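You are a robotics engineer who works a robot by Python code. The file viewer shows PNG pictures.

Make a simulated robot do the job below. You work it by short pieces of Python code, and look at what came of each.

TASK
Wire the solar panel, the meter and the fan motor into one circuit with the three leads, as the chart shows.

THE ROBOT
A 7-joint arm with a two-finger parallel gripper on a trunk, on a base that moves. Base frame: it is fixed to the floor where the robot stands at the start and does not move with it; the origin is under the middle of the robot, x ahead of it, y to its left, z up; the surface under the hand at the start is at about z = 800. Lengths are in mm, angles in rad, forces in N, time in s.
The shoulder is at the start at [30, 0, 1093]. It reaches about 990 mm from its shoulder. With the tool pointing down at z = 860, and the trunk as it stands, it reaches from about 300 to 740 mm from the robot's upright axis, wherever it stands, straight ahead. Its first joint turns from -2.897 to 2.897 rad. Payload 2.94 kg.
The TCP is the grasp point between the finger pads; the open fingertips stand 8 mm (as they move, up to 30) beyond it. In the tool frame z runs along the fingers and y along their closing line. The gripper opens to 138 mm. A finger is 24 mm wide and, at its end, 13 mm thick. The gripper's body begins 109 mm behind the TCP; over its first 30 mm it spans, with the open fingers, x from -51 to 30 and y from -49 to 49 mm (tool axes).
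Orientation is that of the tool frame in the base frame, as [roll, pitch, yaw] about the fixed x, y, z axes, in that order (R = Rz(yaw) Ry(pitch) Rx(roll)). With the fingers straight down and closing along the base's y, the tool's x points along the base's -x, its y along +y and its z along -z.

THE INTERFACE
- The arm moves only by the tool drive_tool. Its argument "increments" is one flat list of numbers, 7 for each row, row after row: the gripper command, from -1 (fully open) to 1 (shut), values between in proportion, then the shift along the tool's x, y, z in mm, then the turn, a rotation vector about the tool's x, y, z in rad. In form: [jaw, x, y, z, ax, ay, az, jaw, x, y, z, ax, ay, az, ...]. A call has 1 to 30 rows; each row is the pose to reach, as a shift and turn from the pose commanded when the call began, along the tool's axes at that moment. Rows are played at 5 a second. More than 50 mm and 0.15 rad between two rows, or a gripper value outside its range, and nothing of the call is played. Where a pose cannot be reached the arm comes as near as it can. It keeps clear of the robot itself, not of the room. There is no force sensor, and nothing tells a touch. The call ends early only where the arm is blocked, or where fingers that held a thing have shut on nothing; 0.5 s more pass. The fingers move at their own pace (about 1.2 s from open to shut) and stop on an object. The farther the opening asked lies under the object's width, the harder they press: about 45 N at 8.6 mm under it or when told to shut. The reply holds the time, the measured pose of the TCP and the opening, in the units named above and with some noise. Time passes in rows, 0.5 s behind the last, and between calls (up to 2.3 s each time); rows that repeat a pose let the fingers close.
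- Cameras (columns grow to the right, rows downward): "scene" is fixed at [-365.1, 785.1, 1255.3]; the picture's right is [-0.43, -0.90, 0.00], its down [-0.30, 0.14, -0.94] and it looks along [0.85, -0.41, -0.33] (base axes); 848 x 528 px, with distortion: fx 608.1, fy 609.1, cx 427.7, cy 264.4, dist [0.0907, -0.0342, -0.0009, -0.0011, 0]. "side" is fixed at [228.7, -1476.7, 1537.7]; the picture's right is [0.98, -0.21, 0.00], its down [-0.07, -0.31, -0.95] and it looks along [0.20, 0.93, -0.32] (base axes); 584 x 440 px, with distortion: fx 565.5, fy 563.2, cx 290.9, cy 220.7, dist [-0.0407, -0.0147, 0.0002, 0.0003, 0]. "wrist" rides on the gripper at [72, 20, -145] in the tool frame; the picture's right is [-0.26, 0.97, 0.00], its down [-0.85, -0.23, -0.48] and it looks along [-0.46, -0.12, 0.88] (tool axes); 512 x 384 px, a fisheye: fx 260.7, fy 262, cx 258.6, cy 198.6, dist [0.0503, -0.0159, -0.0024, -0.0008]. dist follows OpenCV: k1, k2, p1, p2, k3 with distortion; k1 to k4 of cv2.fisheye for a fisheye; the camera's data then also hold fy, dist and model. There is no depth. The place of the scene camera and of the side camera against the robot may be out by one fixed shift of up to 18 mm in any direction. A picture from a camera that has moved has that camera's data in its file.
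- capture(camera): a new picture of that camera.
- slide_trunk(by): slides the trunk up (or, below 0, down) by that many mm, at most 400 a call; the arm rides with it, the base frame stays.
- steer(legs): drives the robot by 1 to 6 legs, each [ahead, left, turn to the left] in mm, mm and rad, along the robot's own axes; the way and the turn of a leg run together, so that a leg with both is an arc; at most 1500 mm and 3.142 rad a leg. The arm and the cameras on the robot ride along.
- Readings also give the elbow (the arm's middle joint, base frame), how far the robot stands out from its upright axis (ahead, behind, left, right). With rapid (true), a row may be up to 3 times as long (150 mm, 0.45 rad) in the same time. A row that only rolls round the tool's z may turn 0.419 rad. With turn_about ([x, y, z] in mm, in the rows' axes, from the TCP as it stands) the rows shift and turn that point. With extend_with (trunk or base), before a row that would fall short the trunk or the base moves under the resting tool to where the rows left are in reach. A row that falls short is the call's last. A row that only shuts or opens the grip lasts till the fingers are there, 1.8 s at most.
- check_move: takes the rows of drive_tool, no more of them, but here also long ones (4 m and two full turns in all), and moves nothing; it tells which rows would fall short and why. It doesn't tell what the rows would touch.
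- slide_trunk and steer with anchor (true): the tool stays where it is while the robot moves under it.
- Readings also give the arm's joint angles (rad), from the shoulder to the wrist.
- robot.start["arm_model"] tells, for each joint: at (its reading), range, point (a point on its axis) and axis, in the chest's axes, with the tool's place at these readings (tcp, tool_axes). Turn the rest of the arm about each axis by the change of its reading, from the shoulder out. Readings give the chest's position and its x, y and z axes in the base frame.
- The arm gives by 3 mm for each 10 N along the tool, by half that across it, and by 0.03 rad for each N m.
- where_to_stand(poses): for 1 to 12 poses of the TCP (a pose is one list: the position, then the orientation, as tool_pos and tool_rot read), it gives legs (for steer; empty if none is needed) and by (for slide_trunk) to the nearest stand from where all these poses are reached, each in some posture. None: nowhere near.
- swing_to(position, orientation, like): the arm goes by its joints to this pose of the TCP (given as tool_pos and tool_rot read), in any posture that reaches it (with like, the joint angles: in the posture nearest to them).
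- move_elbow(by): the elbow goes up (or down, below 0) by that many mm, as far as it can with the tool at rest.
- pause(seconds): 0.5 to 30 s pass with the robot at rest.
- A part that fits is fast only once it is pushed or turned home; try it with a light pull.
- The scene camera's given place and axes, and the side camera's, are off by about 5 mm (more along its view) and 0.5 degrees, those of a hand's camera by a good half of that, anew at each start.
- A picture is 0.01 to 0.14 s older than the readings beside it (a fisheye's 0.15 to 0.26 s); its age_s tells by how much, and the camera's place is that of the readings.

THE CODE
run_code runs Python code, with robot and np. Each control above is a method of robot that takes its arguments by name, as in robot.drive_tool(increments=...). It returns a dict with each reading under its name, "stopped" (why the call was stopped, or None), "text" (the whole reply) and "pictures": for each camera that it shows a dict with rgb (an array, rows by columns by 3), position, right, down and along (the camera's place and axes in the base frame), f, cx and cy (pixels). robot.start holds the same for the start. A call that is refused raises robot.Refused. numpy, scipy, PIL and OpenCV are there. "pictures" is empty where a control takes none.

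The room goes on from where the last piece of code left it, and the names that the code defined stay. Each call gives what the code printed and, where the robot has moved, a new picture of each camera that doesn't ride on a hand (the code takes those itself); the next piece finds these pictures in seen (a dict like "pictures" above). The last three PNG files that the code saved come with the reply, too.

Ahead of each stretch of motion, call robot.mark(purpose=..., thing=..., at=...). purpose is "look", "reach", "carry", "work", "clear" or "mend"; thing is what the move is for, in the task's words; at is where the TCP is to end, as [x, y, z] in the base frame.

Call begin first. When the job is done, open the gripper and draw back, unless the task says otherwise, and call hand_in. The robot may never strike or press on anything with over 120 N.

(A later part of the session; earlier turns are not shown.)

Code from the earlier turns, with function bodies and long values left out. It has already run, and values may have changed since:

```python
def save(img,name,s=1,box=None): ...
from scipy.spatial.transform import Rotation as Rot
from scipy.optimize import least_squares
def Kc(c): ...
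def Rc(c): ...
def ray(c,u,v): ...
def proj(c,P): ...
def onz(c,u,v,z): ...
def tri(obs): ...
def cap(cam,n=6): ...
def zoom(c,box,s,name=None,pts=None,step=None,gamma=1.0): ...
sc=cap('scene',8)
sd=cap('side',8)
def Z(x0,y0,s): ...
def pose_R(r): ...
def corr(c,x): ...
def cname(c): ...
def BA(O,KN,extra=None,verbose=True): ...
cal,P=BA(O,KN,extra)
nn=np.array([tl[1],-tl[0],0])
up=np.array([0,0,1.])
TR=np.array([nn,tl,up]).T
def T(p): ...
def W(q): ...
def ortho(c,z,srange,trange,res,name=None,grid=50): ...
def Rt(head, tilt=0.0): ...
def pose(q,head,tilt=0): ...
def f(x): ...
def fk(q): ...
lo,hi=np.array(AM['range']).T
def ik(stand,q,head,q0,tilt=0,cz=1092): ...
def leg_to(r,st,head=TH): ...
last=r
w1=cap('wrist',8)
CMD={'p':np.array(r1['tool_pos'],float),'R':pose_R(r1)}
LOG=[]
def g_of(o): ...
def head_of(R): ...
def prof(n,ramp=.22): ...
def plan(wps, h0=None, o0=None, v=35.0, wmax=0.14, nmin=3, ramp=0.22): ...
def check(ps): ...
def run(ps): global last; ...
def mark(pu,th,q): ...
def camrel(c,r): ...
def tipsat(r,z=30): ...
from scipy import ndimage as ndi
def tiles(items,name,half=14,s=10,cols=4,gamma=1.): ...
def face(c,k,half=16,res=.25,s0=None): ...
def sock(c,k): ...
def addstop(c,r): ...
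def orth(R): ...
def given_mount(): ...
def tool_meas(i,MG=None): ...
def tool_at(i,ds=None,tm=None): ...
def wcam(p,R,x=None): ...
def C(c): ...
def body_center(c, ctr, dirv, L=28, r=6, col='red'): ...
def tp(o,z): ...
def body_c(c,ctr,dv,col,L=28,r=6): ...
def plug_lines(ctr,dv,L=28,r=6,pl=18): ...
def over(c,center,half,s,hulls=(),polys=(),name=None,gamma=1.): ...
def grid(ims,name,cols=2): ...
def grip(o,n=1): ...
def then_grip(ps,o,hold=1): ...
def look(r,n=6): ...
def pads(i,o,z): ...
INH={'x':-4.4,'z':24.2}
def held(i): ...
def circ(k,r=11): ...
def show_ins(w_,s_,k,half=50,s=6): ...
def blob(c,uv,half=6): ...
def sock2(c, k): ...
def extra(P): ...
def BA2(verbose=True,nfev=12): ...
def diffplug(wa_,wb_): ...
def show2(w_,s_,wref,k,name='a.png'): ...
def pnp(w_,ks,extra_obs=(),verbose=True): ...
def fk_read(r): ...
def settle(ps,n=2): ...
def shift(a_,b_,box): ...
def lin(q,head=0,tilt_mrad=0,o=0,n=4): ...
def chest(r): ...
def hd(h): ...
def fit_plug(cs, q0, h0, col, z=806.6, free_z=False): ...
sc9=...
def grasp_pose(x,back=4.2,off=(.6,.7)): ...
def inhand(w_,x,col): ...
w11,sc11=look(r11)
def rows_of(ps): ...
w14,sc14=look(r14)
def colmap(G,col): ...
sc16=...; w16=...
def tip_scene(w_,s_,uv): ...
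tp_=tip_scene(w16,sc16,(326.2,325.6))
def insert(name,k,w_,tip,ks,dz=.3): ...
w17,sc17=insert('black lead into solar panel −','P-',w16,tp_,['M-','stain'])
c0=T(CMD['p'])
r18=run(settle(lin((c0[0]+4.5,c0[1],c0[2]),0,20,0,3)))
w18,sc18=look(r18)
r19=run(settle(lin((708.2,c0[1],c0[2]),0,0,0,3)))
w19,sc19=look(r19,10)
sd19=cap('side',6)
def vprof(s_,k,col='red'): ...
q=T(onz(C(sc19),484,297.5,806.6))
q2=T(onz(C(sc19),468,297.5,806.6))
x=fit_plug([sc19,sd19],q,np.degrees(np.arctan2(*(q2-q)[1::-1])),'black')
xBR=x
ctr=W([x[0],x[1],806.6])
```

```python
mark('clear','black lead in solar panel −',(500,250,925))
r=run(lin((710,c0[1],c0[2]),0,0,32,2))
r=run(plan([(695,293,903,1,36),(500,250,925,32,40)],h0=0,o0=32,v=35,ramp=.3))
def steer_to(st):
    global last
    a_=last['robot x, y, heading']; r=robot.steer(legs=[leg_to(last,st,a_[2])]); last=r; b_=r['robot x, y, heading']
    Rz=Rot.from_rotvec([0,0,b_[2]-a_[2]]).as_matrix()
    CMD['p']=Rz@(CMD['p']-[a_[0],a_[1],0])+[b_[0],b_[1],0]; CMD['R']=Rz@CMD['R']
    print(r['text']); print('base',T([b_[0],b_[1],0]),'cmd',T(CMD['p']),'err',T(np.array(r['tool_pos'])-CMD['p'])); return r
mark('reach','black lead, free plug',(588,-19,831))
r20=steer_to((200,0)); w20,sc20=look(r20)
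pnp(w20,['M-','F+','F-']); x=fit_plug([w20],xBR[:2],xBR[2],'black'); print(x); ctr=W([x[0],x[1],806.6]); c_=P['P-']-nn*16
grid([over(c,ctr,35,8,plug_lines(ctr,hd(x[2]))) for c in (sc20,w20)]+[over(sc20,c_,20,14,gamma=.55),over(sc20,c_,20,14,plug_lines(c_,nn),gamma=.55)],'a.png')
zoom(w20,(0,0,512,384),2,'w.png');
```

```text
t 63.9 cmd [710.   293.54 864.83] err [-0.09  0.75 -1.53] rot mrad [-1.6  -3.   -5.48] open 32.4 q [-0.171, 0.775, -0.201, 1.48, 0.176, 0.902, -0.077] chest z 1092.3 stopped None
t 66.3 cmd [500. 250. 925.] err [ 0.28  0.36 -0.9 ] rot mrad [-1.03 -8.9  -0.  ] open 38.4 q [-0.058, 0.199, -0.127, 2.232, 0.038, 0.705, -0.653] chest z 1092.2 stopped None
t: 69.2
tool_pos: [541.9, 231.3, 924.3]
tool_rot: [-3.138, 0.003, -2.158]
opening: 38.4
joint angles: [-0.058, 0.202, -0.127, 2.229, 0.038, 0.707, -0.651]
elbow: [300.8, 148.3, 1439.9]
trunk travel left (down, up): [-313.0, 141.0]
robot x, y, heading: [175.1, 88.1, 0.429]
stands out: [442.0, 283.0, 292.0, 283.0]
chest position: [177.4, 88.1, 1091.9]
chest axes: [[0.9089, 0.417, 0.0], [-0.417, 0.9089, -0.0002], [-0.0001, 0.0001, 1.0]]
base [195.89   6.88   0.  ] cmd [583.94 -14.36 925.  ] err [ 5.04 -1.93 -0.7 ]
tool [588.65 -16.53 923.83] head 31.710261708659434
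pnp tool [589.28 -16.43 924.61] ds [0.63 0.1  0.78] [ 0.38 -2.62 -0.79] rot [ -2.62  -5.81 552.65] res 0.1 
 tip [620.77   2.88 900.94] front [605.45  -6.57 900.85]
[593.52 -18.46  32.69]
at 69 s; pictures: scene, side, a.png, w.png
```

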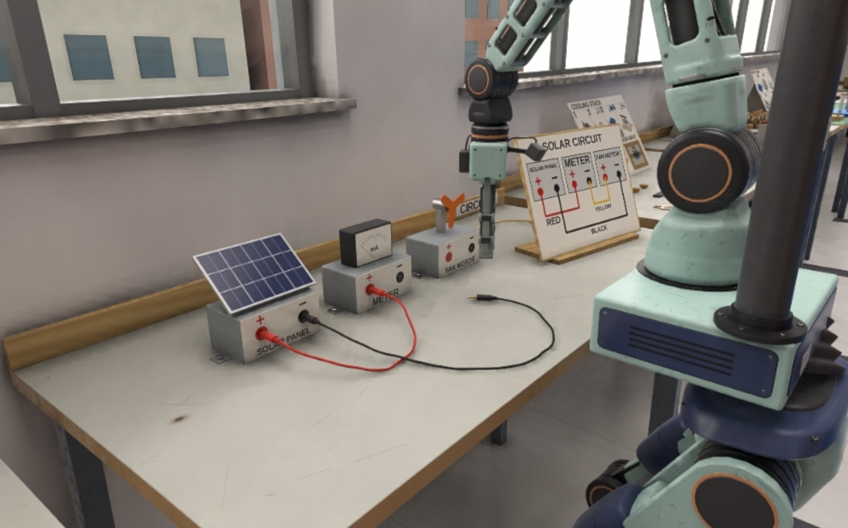

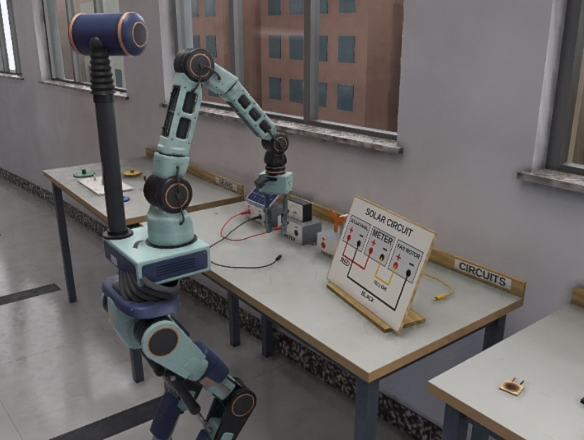

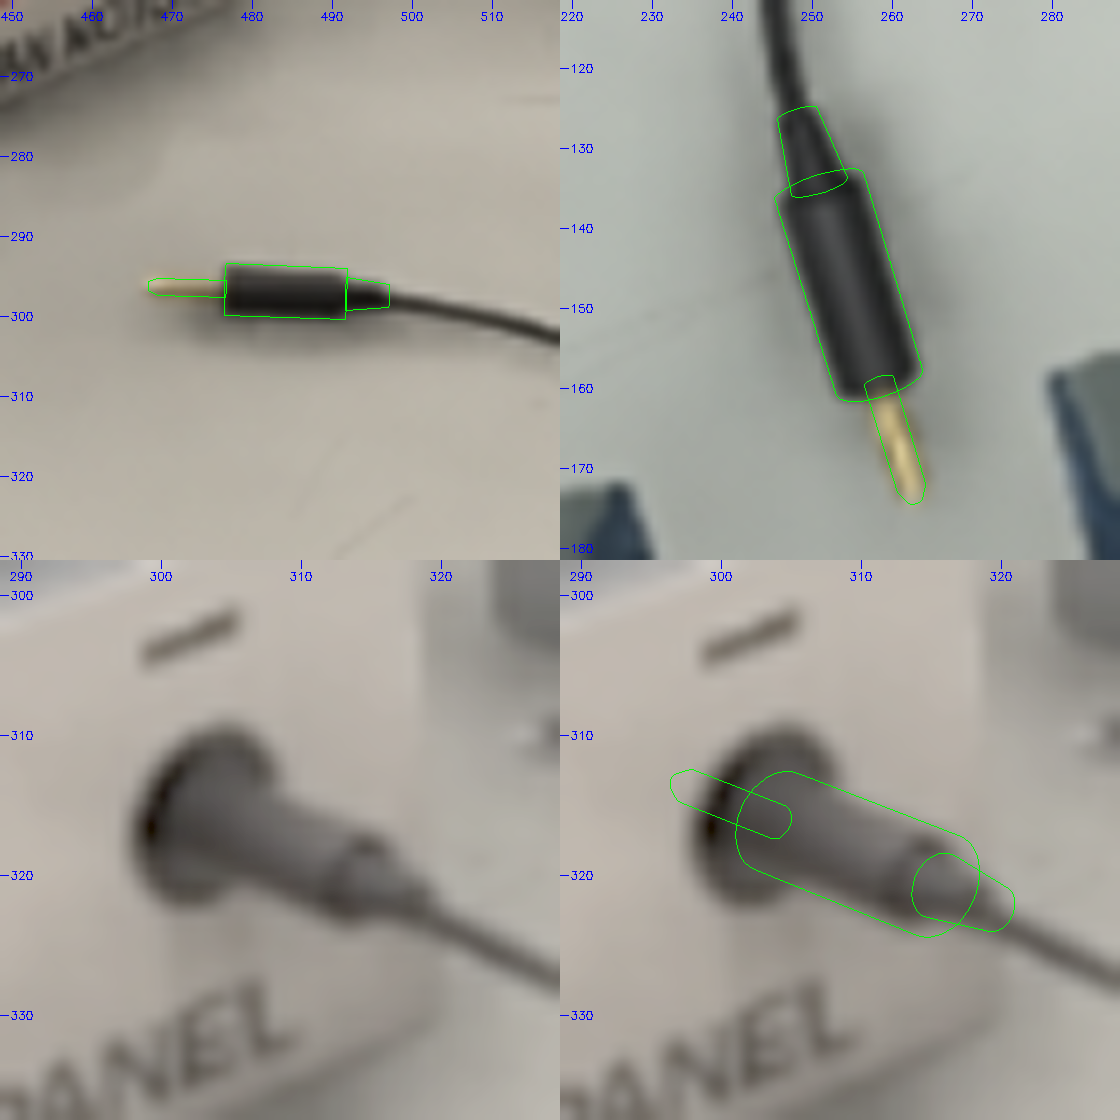

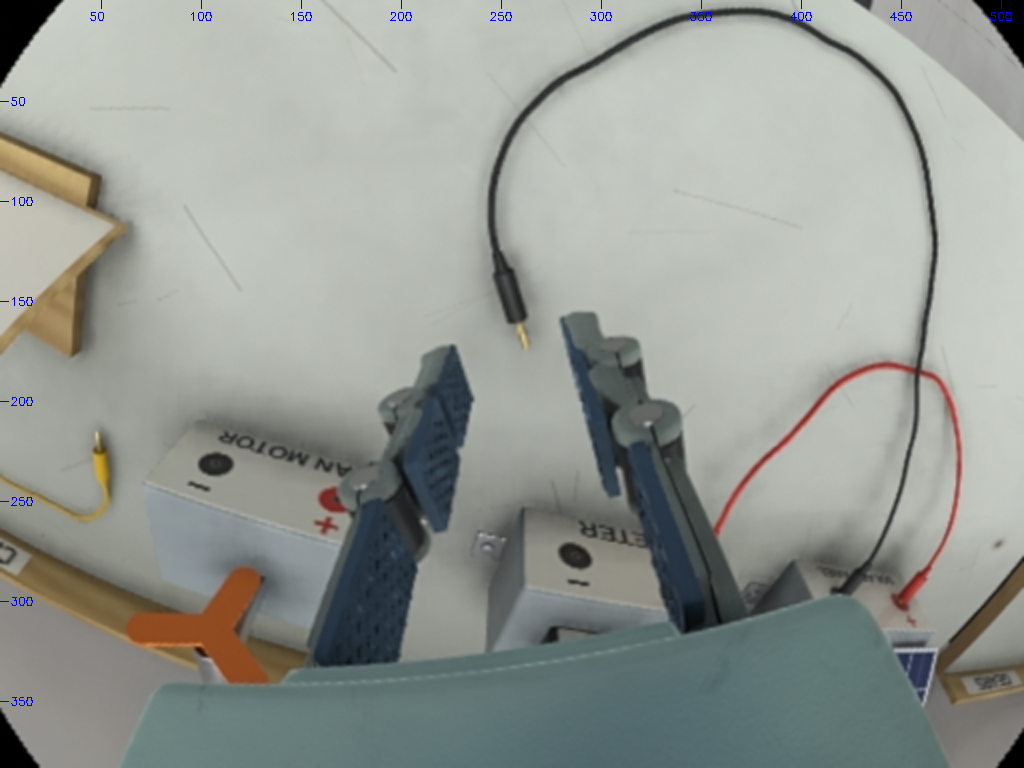

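```python
CMD['p']=W([588.2,-17.1,924.3]); xBR=x.copy(); g=grasp_pose(xBR,4.6)
r=run(plan([(g[0],g[1],831.7,xBR[2],30)],h0=32,o0=39,v=22,ramp=.35))
e=LOG[-1][1]
if np.abs(e).max()<2.2:
    r21=run(grip(0)); w21,sc21=look(r21); pnp(w21,['M-','F-'])
    q=inhand(w21,xBR,'black'); INH.update(x=q[0],z=q[2]); c_,d_=held(w21['stop'])
    if 9<r21['opening']<14:
        mark('carry','black lead to fan motor −',(711,-166,864))
        r22=run(settle(plan([(591,-28,862,30,0),(618,-110,880,13,0),(640,-166.3,864.5,0,0)],h0=32,v=25,ramp=.3),2)); w22,sc22=look(r22,10)
        pnp(w22,['F-','F+','M-'])
        show_ins(w22,sc22,'F-',62,5); zoom(w22,(0,0,512,384),2,'w.png'); c2,d2=held(w22['stop'])
        grid([over(sc21,c_,20,15,plug_lines(c_,d_),gamma=.8),over(w22,c2,30,10,plug_lines(c2,d2),gamma=.6),over(sc22,c2+d2*15,20,15,gamma=.8),over(sc22,c2+d2*15,20,15,plug_lines(c2,d2),gamma=.8)],'b.png')
```

```text
t 71.0 cmd [589.05 -21.65 831.7 ] err [ 1.02  0.56 -1.  ] rot mrad [-1.34 -0.86  2.93] open 29.9 q [-0.01, 0.435, -0.089, 2.267, 0.087, 0.44, -0.723] chest z 1091.9 stopped None
t 71.7 cmd [589.05 -21.65 831.7 ] err [ 1.07  0.65 -1.1 ] rot mrad [-1.34 -0.86  2.93] open 11.8 q [-0.01, 0.435, -0.089, 2.269, 0.087, 0.44, -0.723] chest z 1091.9 stopped None
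tool [590.22 -21.01 830.45] head 32.82013350929388
pnp tool [591.51 -21.22 830.38] ds [ 1.29 -0.21 -0.07] [ 0.19  0.34 -0.04] rot [ -1.92  -0.65 572.78] res 0.9 
 tip [622.49  -1.3  806.54] front [607.36 -11.05 806.54]
in hand [-3.18  1.27 23.58]
t 74.4 cmd [ 640.  -166.3  864.5] err [-0.81  0.01  1.2 ] rot mrad [-5.58 -7.01  2.5 ] open 11.8 q [0.187, 0.508, -0.248, 1.984, 0.194, 0.661, -0.56] chest z 1091.9 stopped None
tool [ 639.87 -166.15  865.78] head 0.13929900440710366
pnp tool [ 640.64 -165.73  866.45] ds [0.77 0.42 0.68] [ 1.46 -1.31 -1.09] rot [-4.62 -9.03  1.31] res 0.4 
 tip [ 676.03 -165.79  843.19] front [ 658.03 -165.81  843.03]
tip [ 676.03 -165.79  843.19] socket [ 731.13 -165.71  839.35]
at 74 s; pictures: scene, side, a.png, w.png, b.png
```

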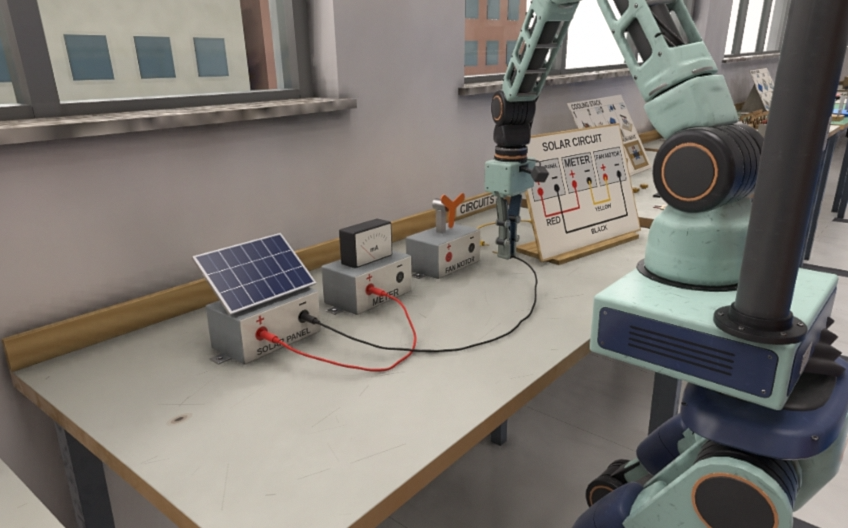

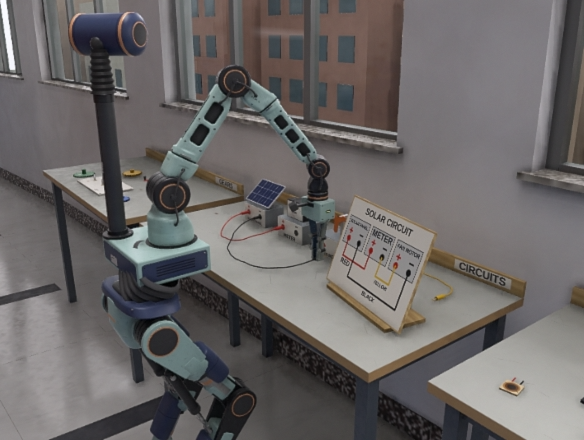

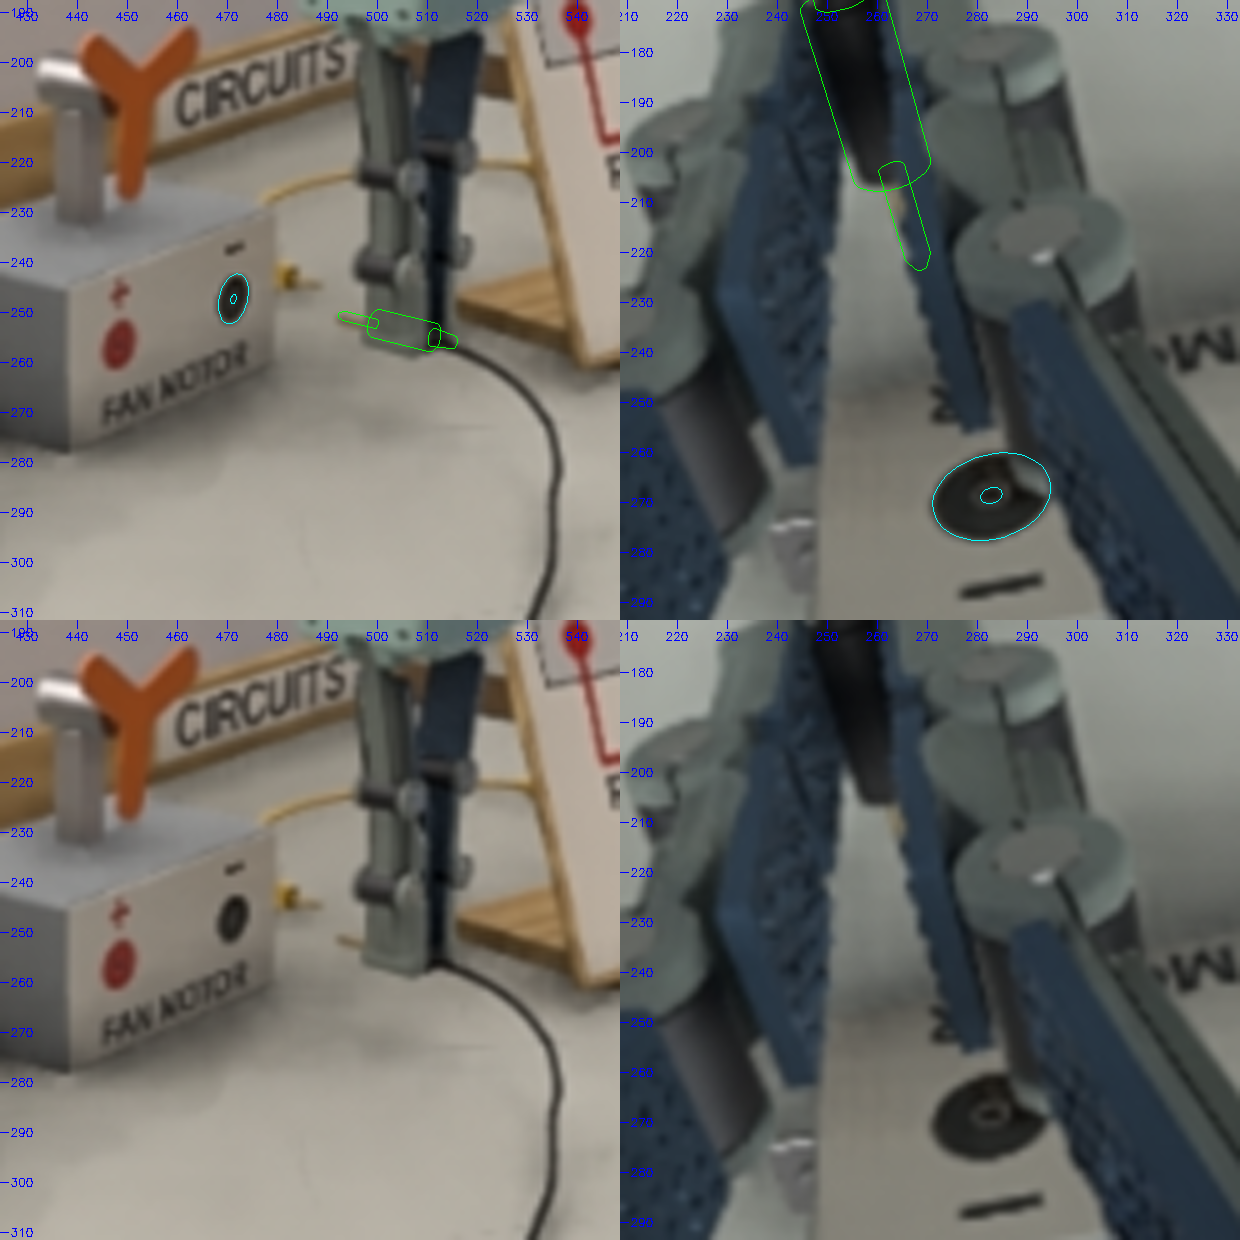

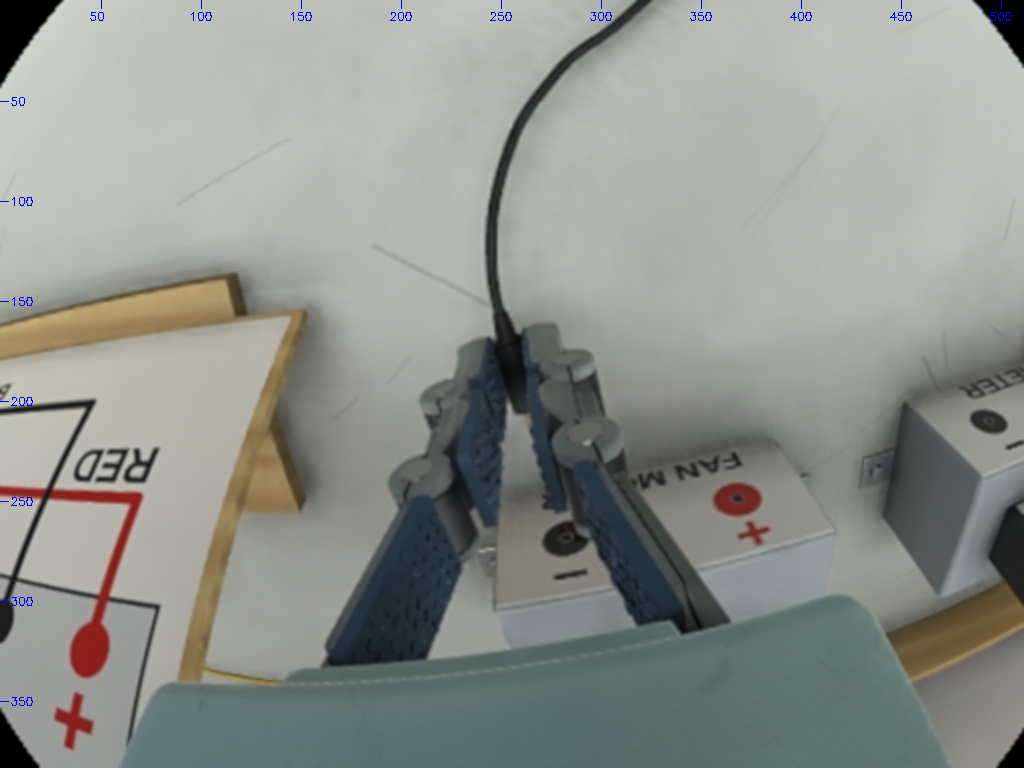

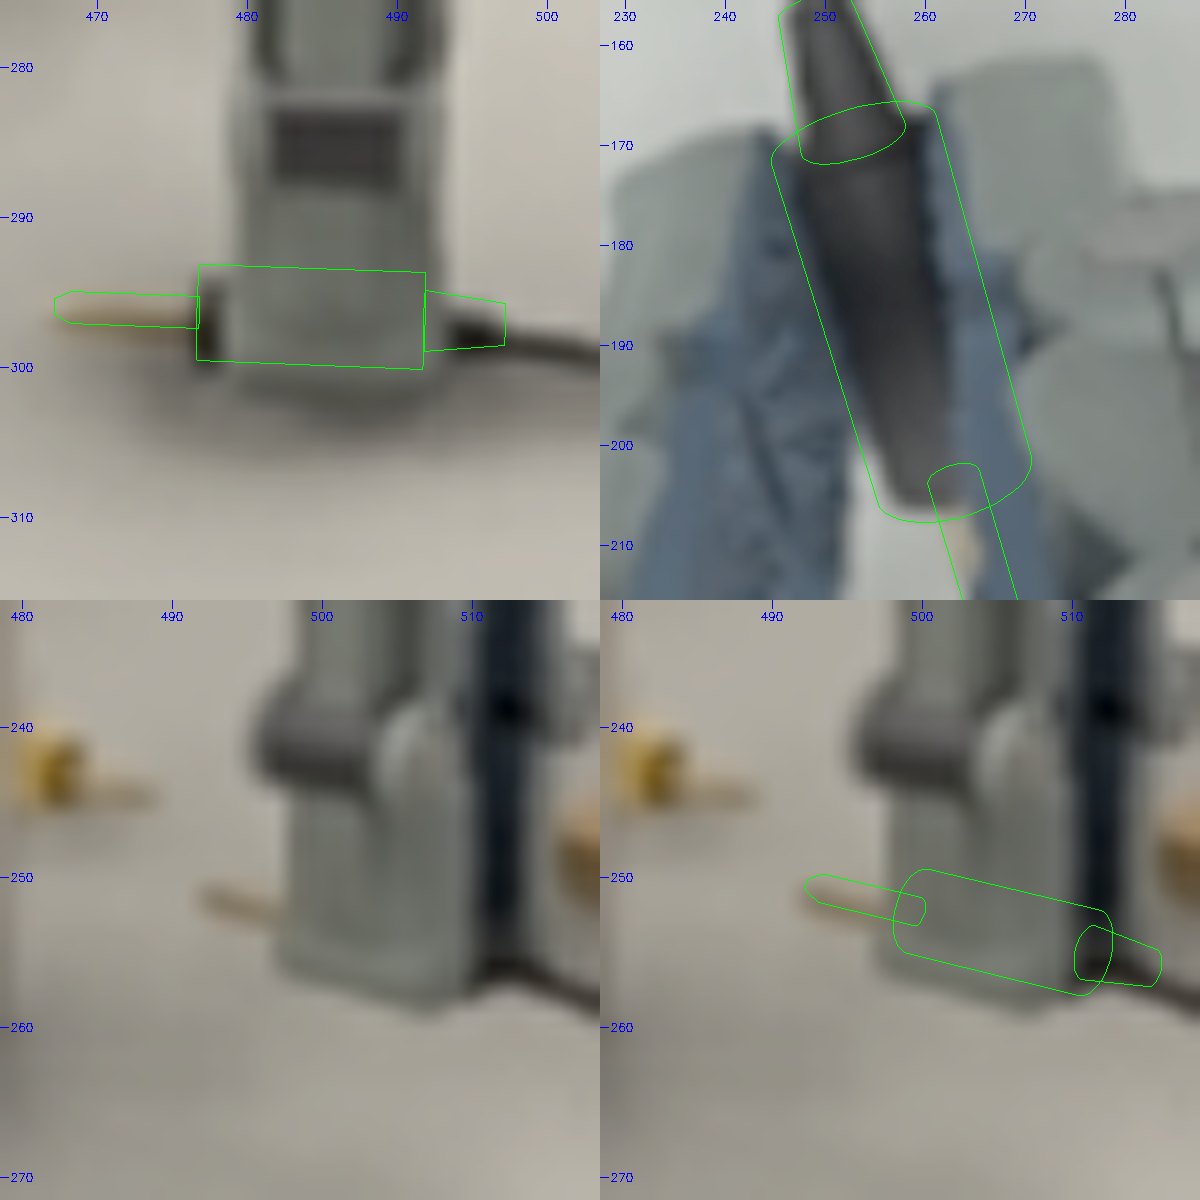

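```python
def insert(name,k,w_,ks,ztip=841.2,gap=1.7):
    c0=T(CMD['p']); S_=T(P[k]); c_,d_=held(w_['stop']); front=T(c_+14*d_); tip=T(c_+32*d_)
    t_=c0[1]+S_[1]-tip[1]; z_=c0[2]+ztip-tip[2]+.5; home=c0[0]+(S_[0]-gap)-front[0]; print('home cmd',home,t_,z_)
    mark('work',name,(home,S_[1],z_))
    r=run(plan([(home-35,t_,z_,0,0),(home-10,t_,z_,0,0)],h0=0,v=10,ramp=.4)); chest(r)
    if r['stopped'] or LOG[-1][1][0]<-3.3 or LOG[-1][2][1]>12: print('HELD UP'); return look(r)
    r=run(settle(lin((home+7,t_,z_-.2),0,18,0,6))); chest(r); wa_,sa_=look(r); pnp(wa_,ks)
    c_,d_=held(wa_['stop']); f1=T(c_+14*d_)[0]
    if abs(f1-(S_[0]-gap))>1.5: print('OTHER DEPTH'); return wa_,sa_
    r=run(settle(lin((home+(f1-S_[0]+gap)-2.4,t_,z_),0,0,0,3))); chest(r); wb_,sb_=look(r); pnp(wb_,ks)
    return wb_,sb_
w23,sc23=insert('black lead into fan motor −','F-',w22,['F+','M-'])
show2(w23,sc23,w22,'F-'); zoom(w23,(0,0,512,384),2,'w.png');
```

```text
home cmd 711.4007042375758 -166.2227223667928 863.0121931953727
t 77.1 cmd [ 701.4  -166.22  863.01] err [ 0.12 -0.01  0.59] rot mrad [-8.59 -8.   -0.51] open 11.8 q [0.162, 0.628, -0.237, 1.766, 0.194, 0.759, -0.496] chest z 1092.2 stopped None
chest [ 197.61    5.1  1092.2 ] [  -0.4    -0.15 1000.  ]
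t 78.8 cmd [ 718.4  -166.22  862.81] err [-4.58  1.38  1.39] rot mrad [-2.57 13.   -3.51] open 11.8 q [0.162, 0.656, -0.234, 1.719, 0.197, 0.785, -0.487] chest z 1092.0 stopped None
chest [ 196.92    5.52 1092.  ] [  -1.88   -0.02 1000.  ]
tool [ 712.91 -164.97  864.13] head -0.2168234045765968
pnp tool [ 713.31 -165.51  864.57] ds [ 0.41 -0.53  0.45] [ 1.17 -0.29  1.15] rot [-1.58 -4.75 -2.65] res 0.4 
 tip [ 748.6  -165.64  841.16] front [ 730.6  -165.59  841.07]
t 80.0 cmd [ 710.17 -166.22  863.01] err [3.47 1.46 0.99] rot mrad [-7.61 -9.99 -3.52] open 11.8 q [0.162, 0.648, -0.234, 1.731, 0.197, 0.773, -0.487] chest z 1092.2 stopped None
chest [ 198.07    6.1  1092.2 ] [  -0.17   -0.14 1000.  ]
tool [ 713.06 -165.42  864.31] head -0.21981995244686295
pnp tool [ 713.1  -165.42  864.68] ds [ 0.04 -0.    0.37] [ 1.63 -0.12 -0.17] rot [ -5.09 -10.69  -4.05] res 0.4 
 tip [ 748.52 -165.68  841.47] front [ 730.52 -165.61  841.28]
tip [ 748.52 -165.68  841.47] socket [ 731.13 -165.71  839.35]
at 80 s; pictures: scene, side, a.png, w.png
```

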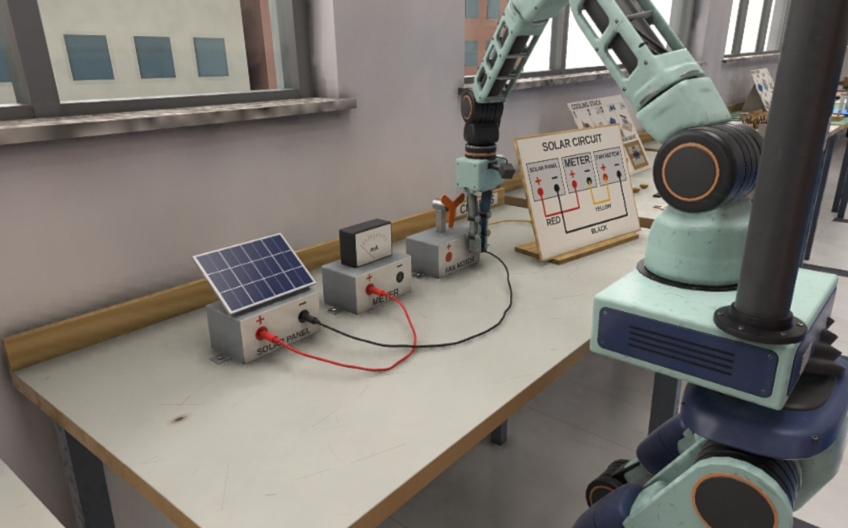

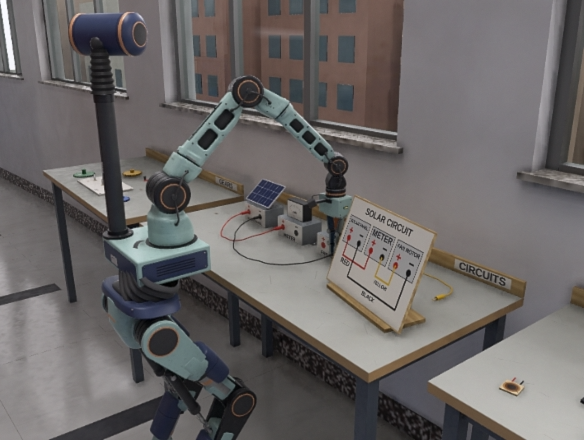

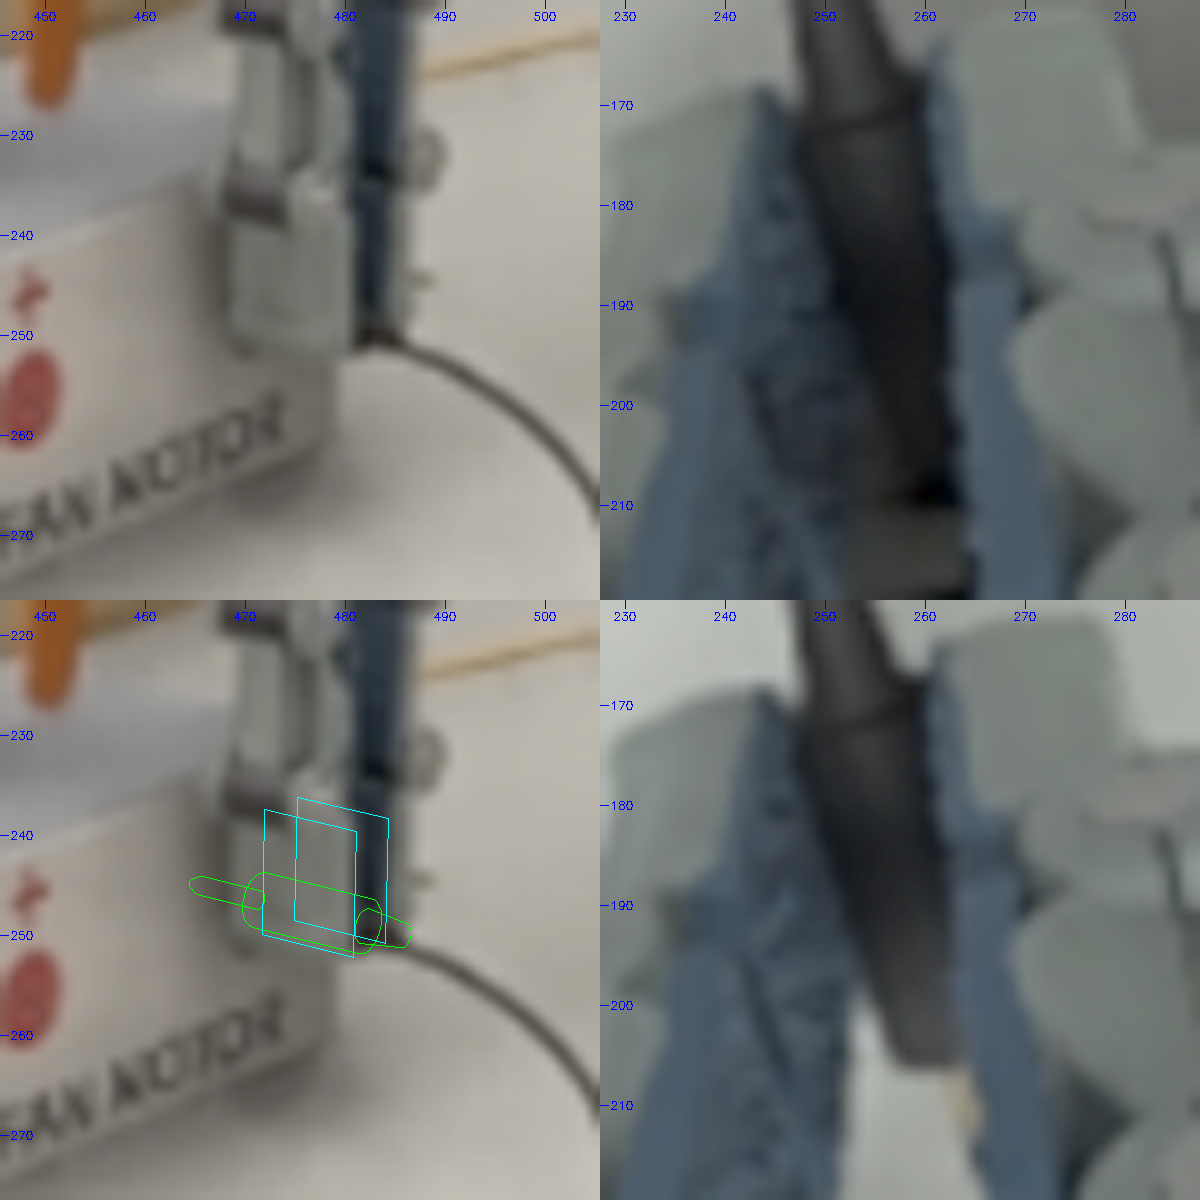

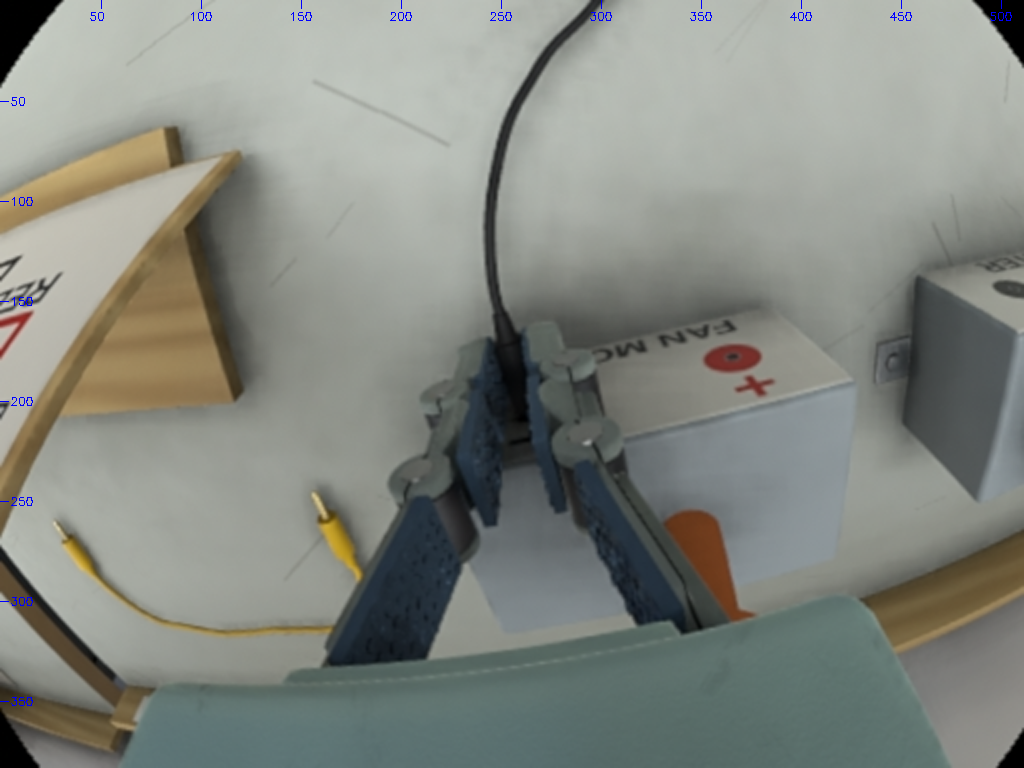

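```python
xYL=fit_plug([w23,w20],(802,-292),180,'yellow'); xYR=fit_plug([w23],(790,-535),180,'yellow'); print(xYL,xYR)
ortho(w23,803,(540,980),(-620,-60),.5,'a.png')
def line_sz(o1,o2):
    (a1,d1),(a2_,d2)=[[T(v)[[0,2]] for v in ray(C(c),u,v_)] for c,u,v_ in (o1,o2)]
    k=np.linalg.solve(np.c_[d1,-d2],a2_-a1); return a1+k[0]*d1
print('sill',line_sz((sc,354,103),(sd,392,150)),line_sz((sc,470,89),(sd,518,175)))
r23=last; st=T(r23['chest position']); print(st)
def segdist(p,a_,b_):
    u=np.clip((p-a_)@(b_-a_)/((b_-a_)@(b_-a_)),0,1); return np.linalg.norm(a_+u*(b_-a_)-p)
edge=[T(P['cTL'])+[6,0,0]+(T(P['cTR'])-T(P['cTL']))*u for u in np.linspace(0,1,40)]
def ik3(q,head,q3,cz=None,q0=None):
    o_=np.array([st[0],st[1],cz or st[2]]); tgt=np.array(q,float)-o_; Rg=TR.T@Rt(head)
    def f(x):
        p,R,_=fk(x); return np.r_[p-tgt,300*Rot.from_matrix(R.T@Rg).as_rotvec(),100*(x[2]-q3)]
    s=least_squares(f,q0 if q0 is not None else [.3,1,q3,1.1,0,1,2.5],bounds=(lo,hi)); return s.x,np.linalg.norm(s.fun[:6]),fk(s.x)[2]+o_
for cz in (1092,1192):
  for q3 in (0.3,0,-.3,-.6,-1,-1.4):
    x,e,pts=ik3((807,-292,831),-180,q3,cz); print(cz,q3,x,round(e,1),'elbow',pts[3],'clear',round(min(segdist(p,pts[4],pts[5]) for p in edge)))
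zoom(seen['scene'],(400,0,700,280),4,'b.png'); zoom(seen['side'],(200,60,440,280),5,'w.png');
```

```text
[ 804.57 -294.46  176.19] [ 788.4  -532.82  177.68]
sill [1024.23 1128.96] [1036.05 1134.92]
[ 198.07    6.1  1092.2 ]
1092 0.3 [ 0.62  1.06  0.3   1.03 -0.3   1.08  2.81] 0.0 elbow [ 503.1  -177.76 1238.12] clear 87
1092 0 [ 0.48  1.05 -0.    1.03 -0.    1.06  2.67] 0.0 elbow [ 520.24 -144.3  1243.06] clear 91
1092 -0.3 [ 0.33  1.06 -0.3   1.03  0.3   1.08  2.52] 0.0 elbow [ 537.52 -110.91 1238.11] clear 93
1092 -0.6 [ 0.2   1.12 -0.6   1.03  0.59  1.14  2.38] 0.0 elbow [ 554.42  -78.65 1222.81] clear 94
1092 -1 [ 0.05  1.26 -1.    1.03  0.99  1.28  2.23] 0.0 elbow [ 574.47  -41.12 1184.62] clear 93
1092 -1.4 [-0.03  1.46 -1.4   1.03  1.38  1.48  2.15] 0.0 elbow [ 587.19  -18.55 1127.04] clear 89
1192 0.3 [ 0.62  1.24  0.3   0.99 -0.35  0.96  2.83] 0.0 elbow [ 520.46 -188.37 1278.56] clear 96
1192 0 [ 0.48  1.22 -0.    0.99 -0.    0.93  2.67] 0.0 elbow [ 539.02 -153.97 1284.12] clear 99
1192 -0.3 [ 0.34  1.24 -0.3   0.99  0.35  0.96  2.5 ] 0.0 elbow [ 556.23 -118.87 1278.54] clear 101
1192 -0.6 [ 0.2   1.3  -0.6   0.99  0.69  1.03  2.35] 0.0 elbow [ 571.11  -84.91 1261.56] clear 101
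1192 -1 [ 0.07  1.44 -1.    0.99  1.12  1.19  2.21] 0.0 elbow [ 584.76  -46.24 1220.84] clear 98
1192 -1.4 [-0.01  1.63 -1.4   0.99  1.53  1.39  2.16] 0.0 elbow [ 587.33  -24.09 1163.37] clear 92
at 80 s; pictures: a.png, b.png, w.png
```

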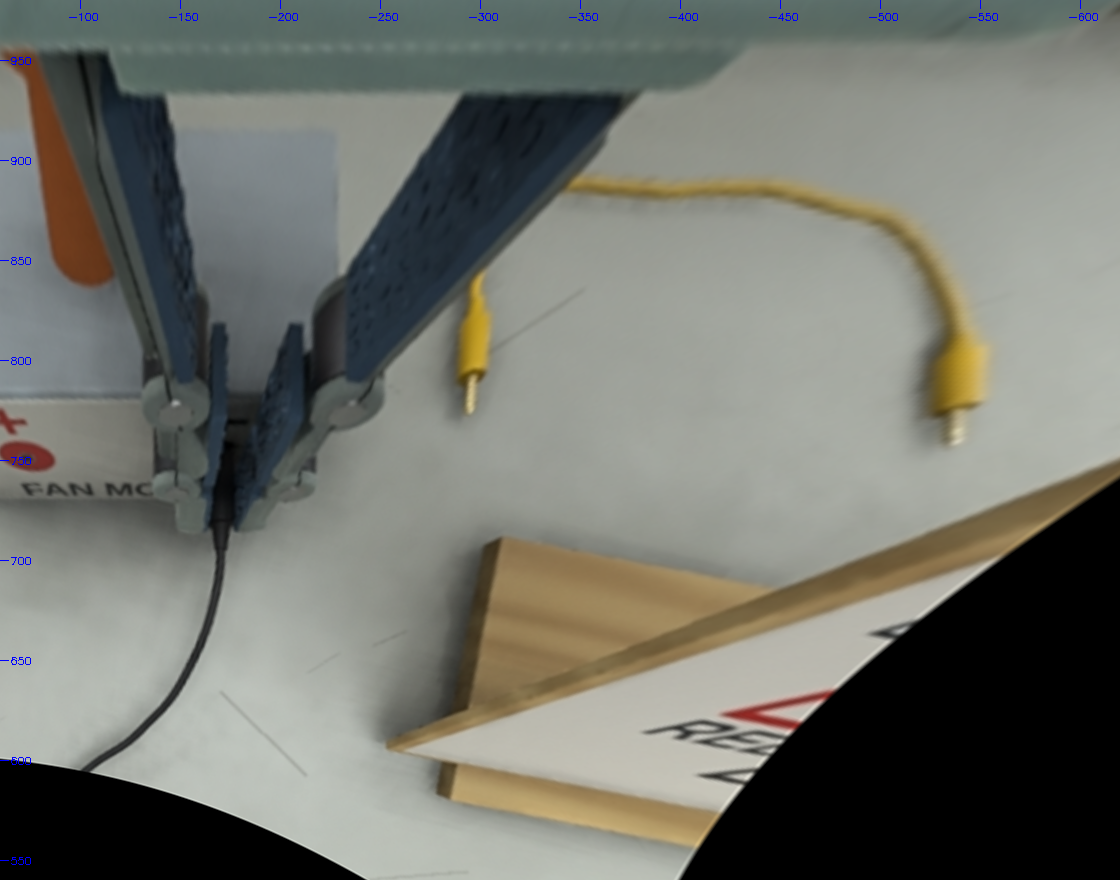

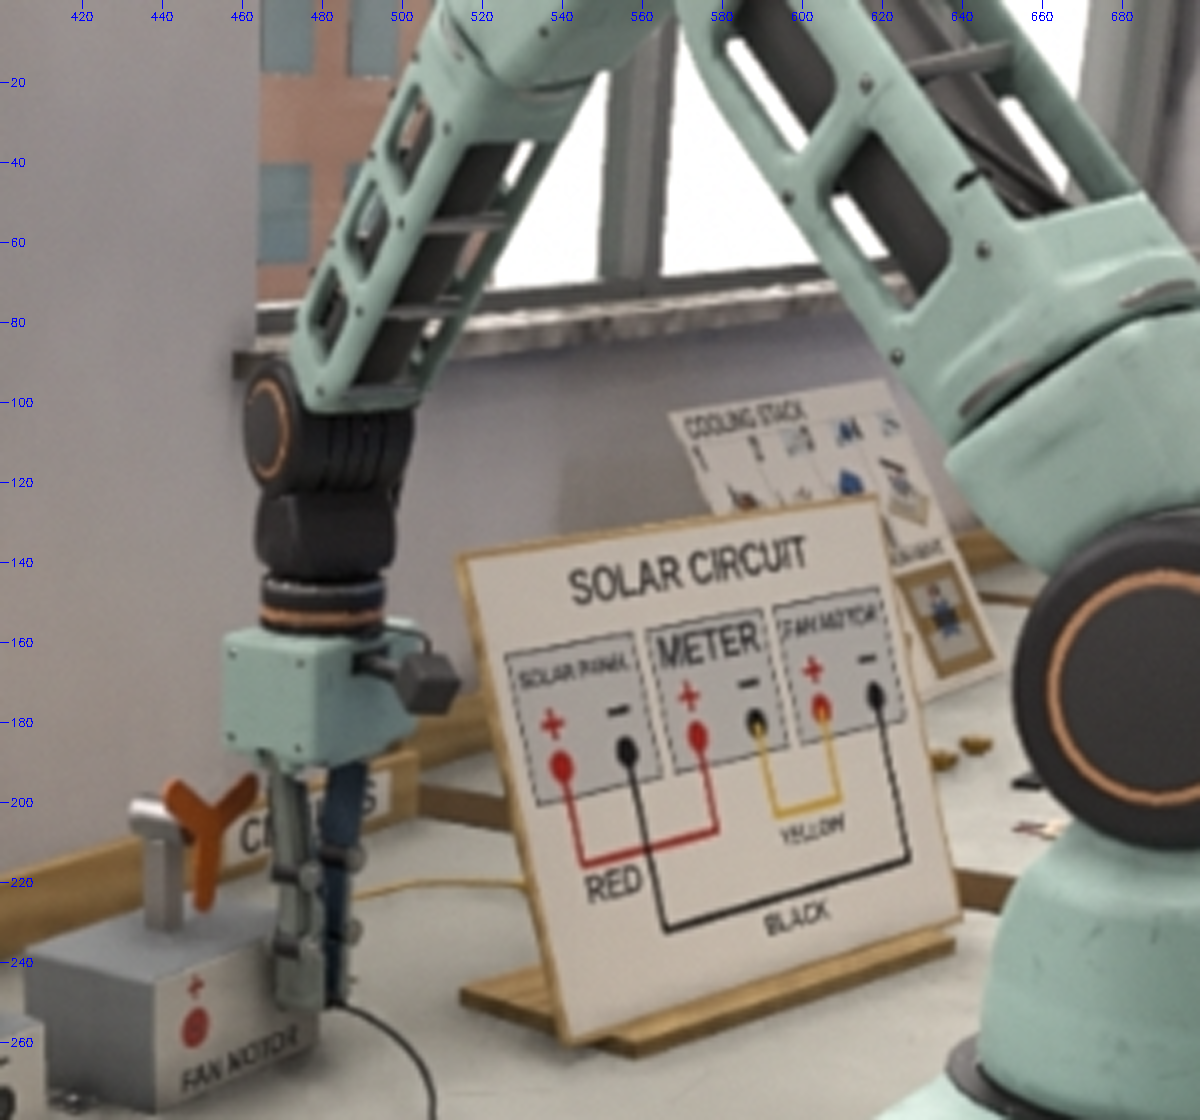

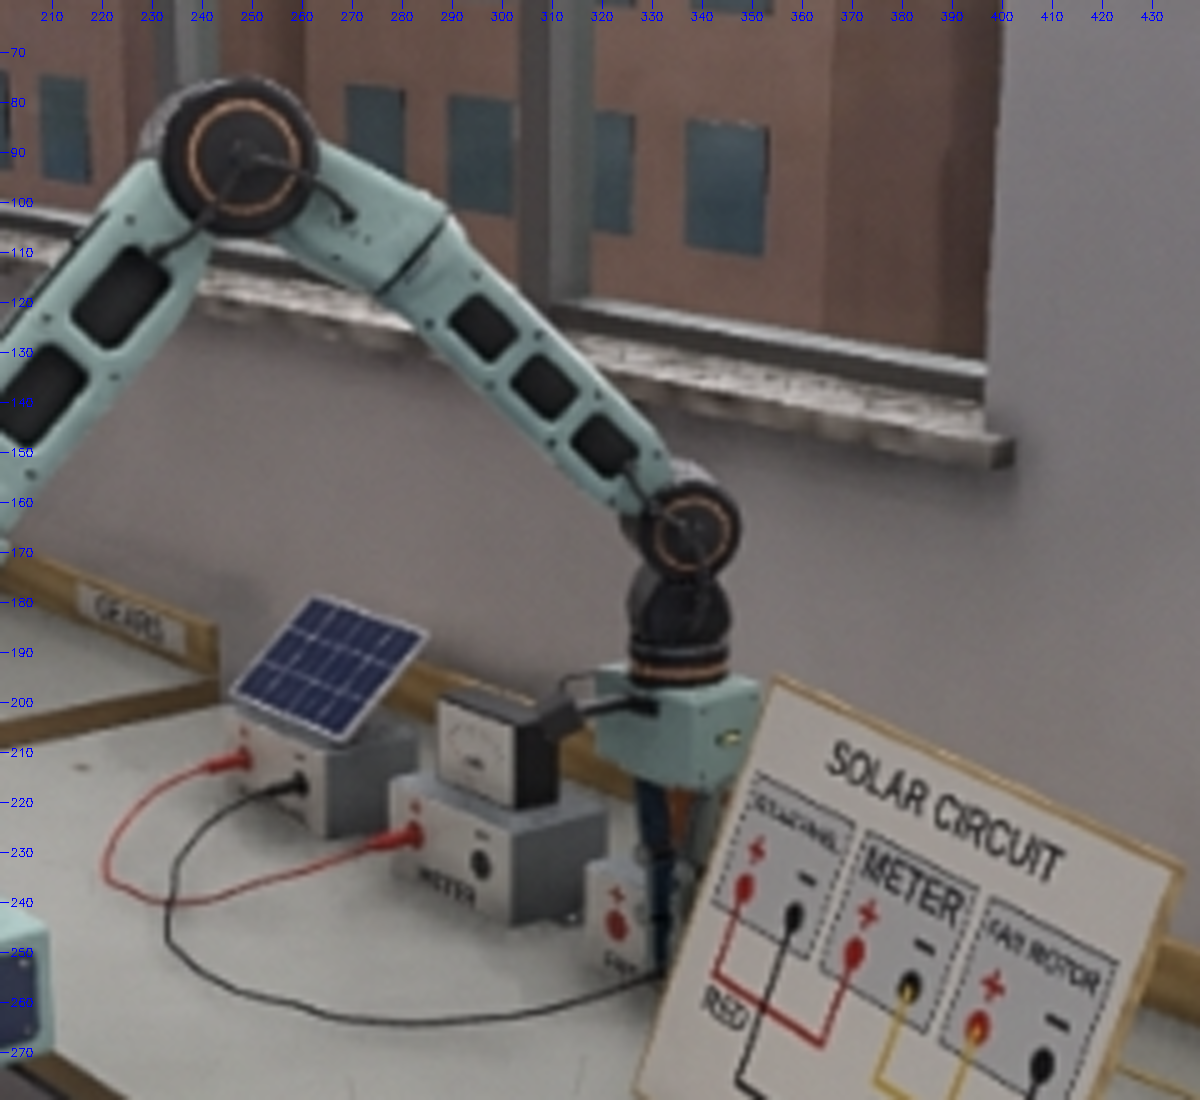

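```python
c0=T(CMD['p'])
mark('clear','black lead in fan motor −',(690,-162,905))
r=run(lin((712,c0[1],c0[2]),0,0,30,2))
ps=plan([(692,-163,905,-5,32),(690,-160,1020,-50,34),(762,-215,1045,-125,36),(806,-288,1000,-175,36),(808,-295,915,-183,36)],h0=0,o0=30,v=32,wmax=.146,ramp=.14)
print(len(ps)); 
for p,R,g_ in ps[::2]: print(T(p),round(head_of(R)))
chk=robot.check_move(increments=rows_of(ps[:30])); print(chk['text'])
if 'every row' in chk['text'] and len(ps)<=30:
    mark('reach','yellow lead, near plug',(808,-294,831))
    r24=run(settle(ps,min(2,30-len(ps)))); w24,sc24=look(r24); zoom(w24,(0,0,512,384),2,'w.png')
    x=fit_plug([w24],xYL[:2],xYL[2],'yellow'); print(x); ctr=W([x[0],x[1],806.6])
    grid([over(c,ctr,35,8,plug_lines(ctr,hd(x[2]))) for c in (sc24,w24)],'a.png')
```

```text
t 81.1 cmd [ 712.   -166.22  863.01] err [ 2.25  0.63 -0.41] rot mrad [ 2.61 -5.99  4.53] open 29.3 q [0.168, 0.651, -0.227, 1.724, 0.199, 0.784, -0.497] chest z 1092.2 stopped None
29
[ 710.1  -165.93  866.39] 0
[ 694.94 -163.67  893.42] -3
[ 690.83 -161.49  950.23] -16
[ 690.18 -160.41  994.26] -33
[ 690.   -160.   1019.39] -49
[ 695.71 -163.59 1028.97] -66
[ 711.1  -173.77 1036.44] -82
[ 731.39 -188.3  1041.69] -99
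[ 751.75 -204.95 1044.52] -115
[ 768.19 -222.61 1044.14] -132
[ 784.05 -246.71 1036.26] -148
[ 799.07 -273.34 1020.12] -165
[ 807.12 -291.79  977.07] -179
[ 807.94 -294.79  930.54] 178
[ 808. -295.  915.] 177
every row is in reach
t 87.2 cmd [ 808. -295.  915.] err [2.57 2.11 0.1 ] rot mrad [ 2.49 -2.13  5.29] open 35.5 q [0.134, 1.075, -0.805, 0.967, 0.714, 1.337, 2.398] chest z 1092.7 stopped None
tool [ 810.72 -292.29  915.5 ] head 177.19144931719205
[ 804.83 -294.04  176.02]
at 87 s; pictures: scene, side, w.png, a.png
```

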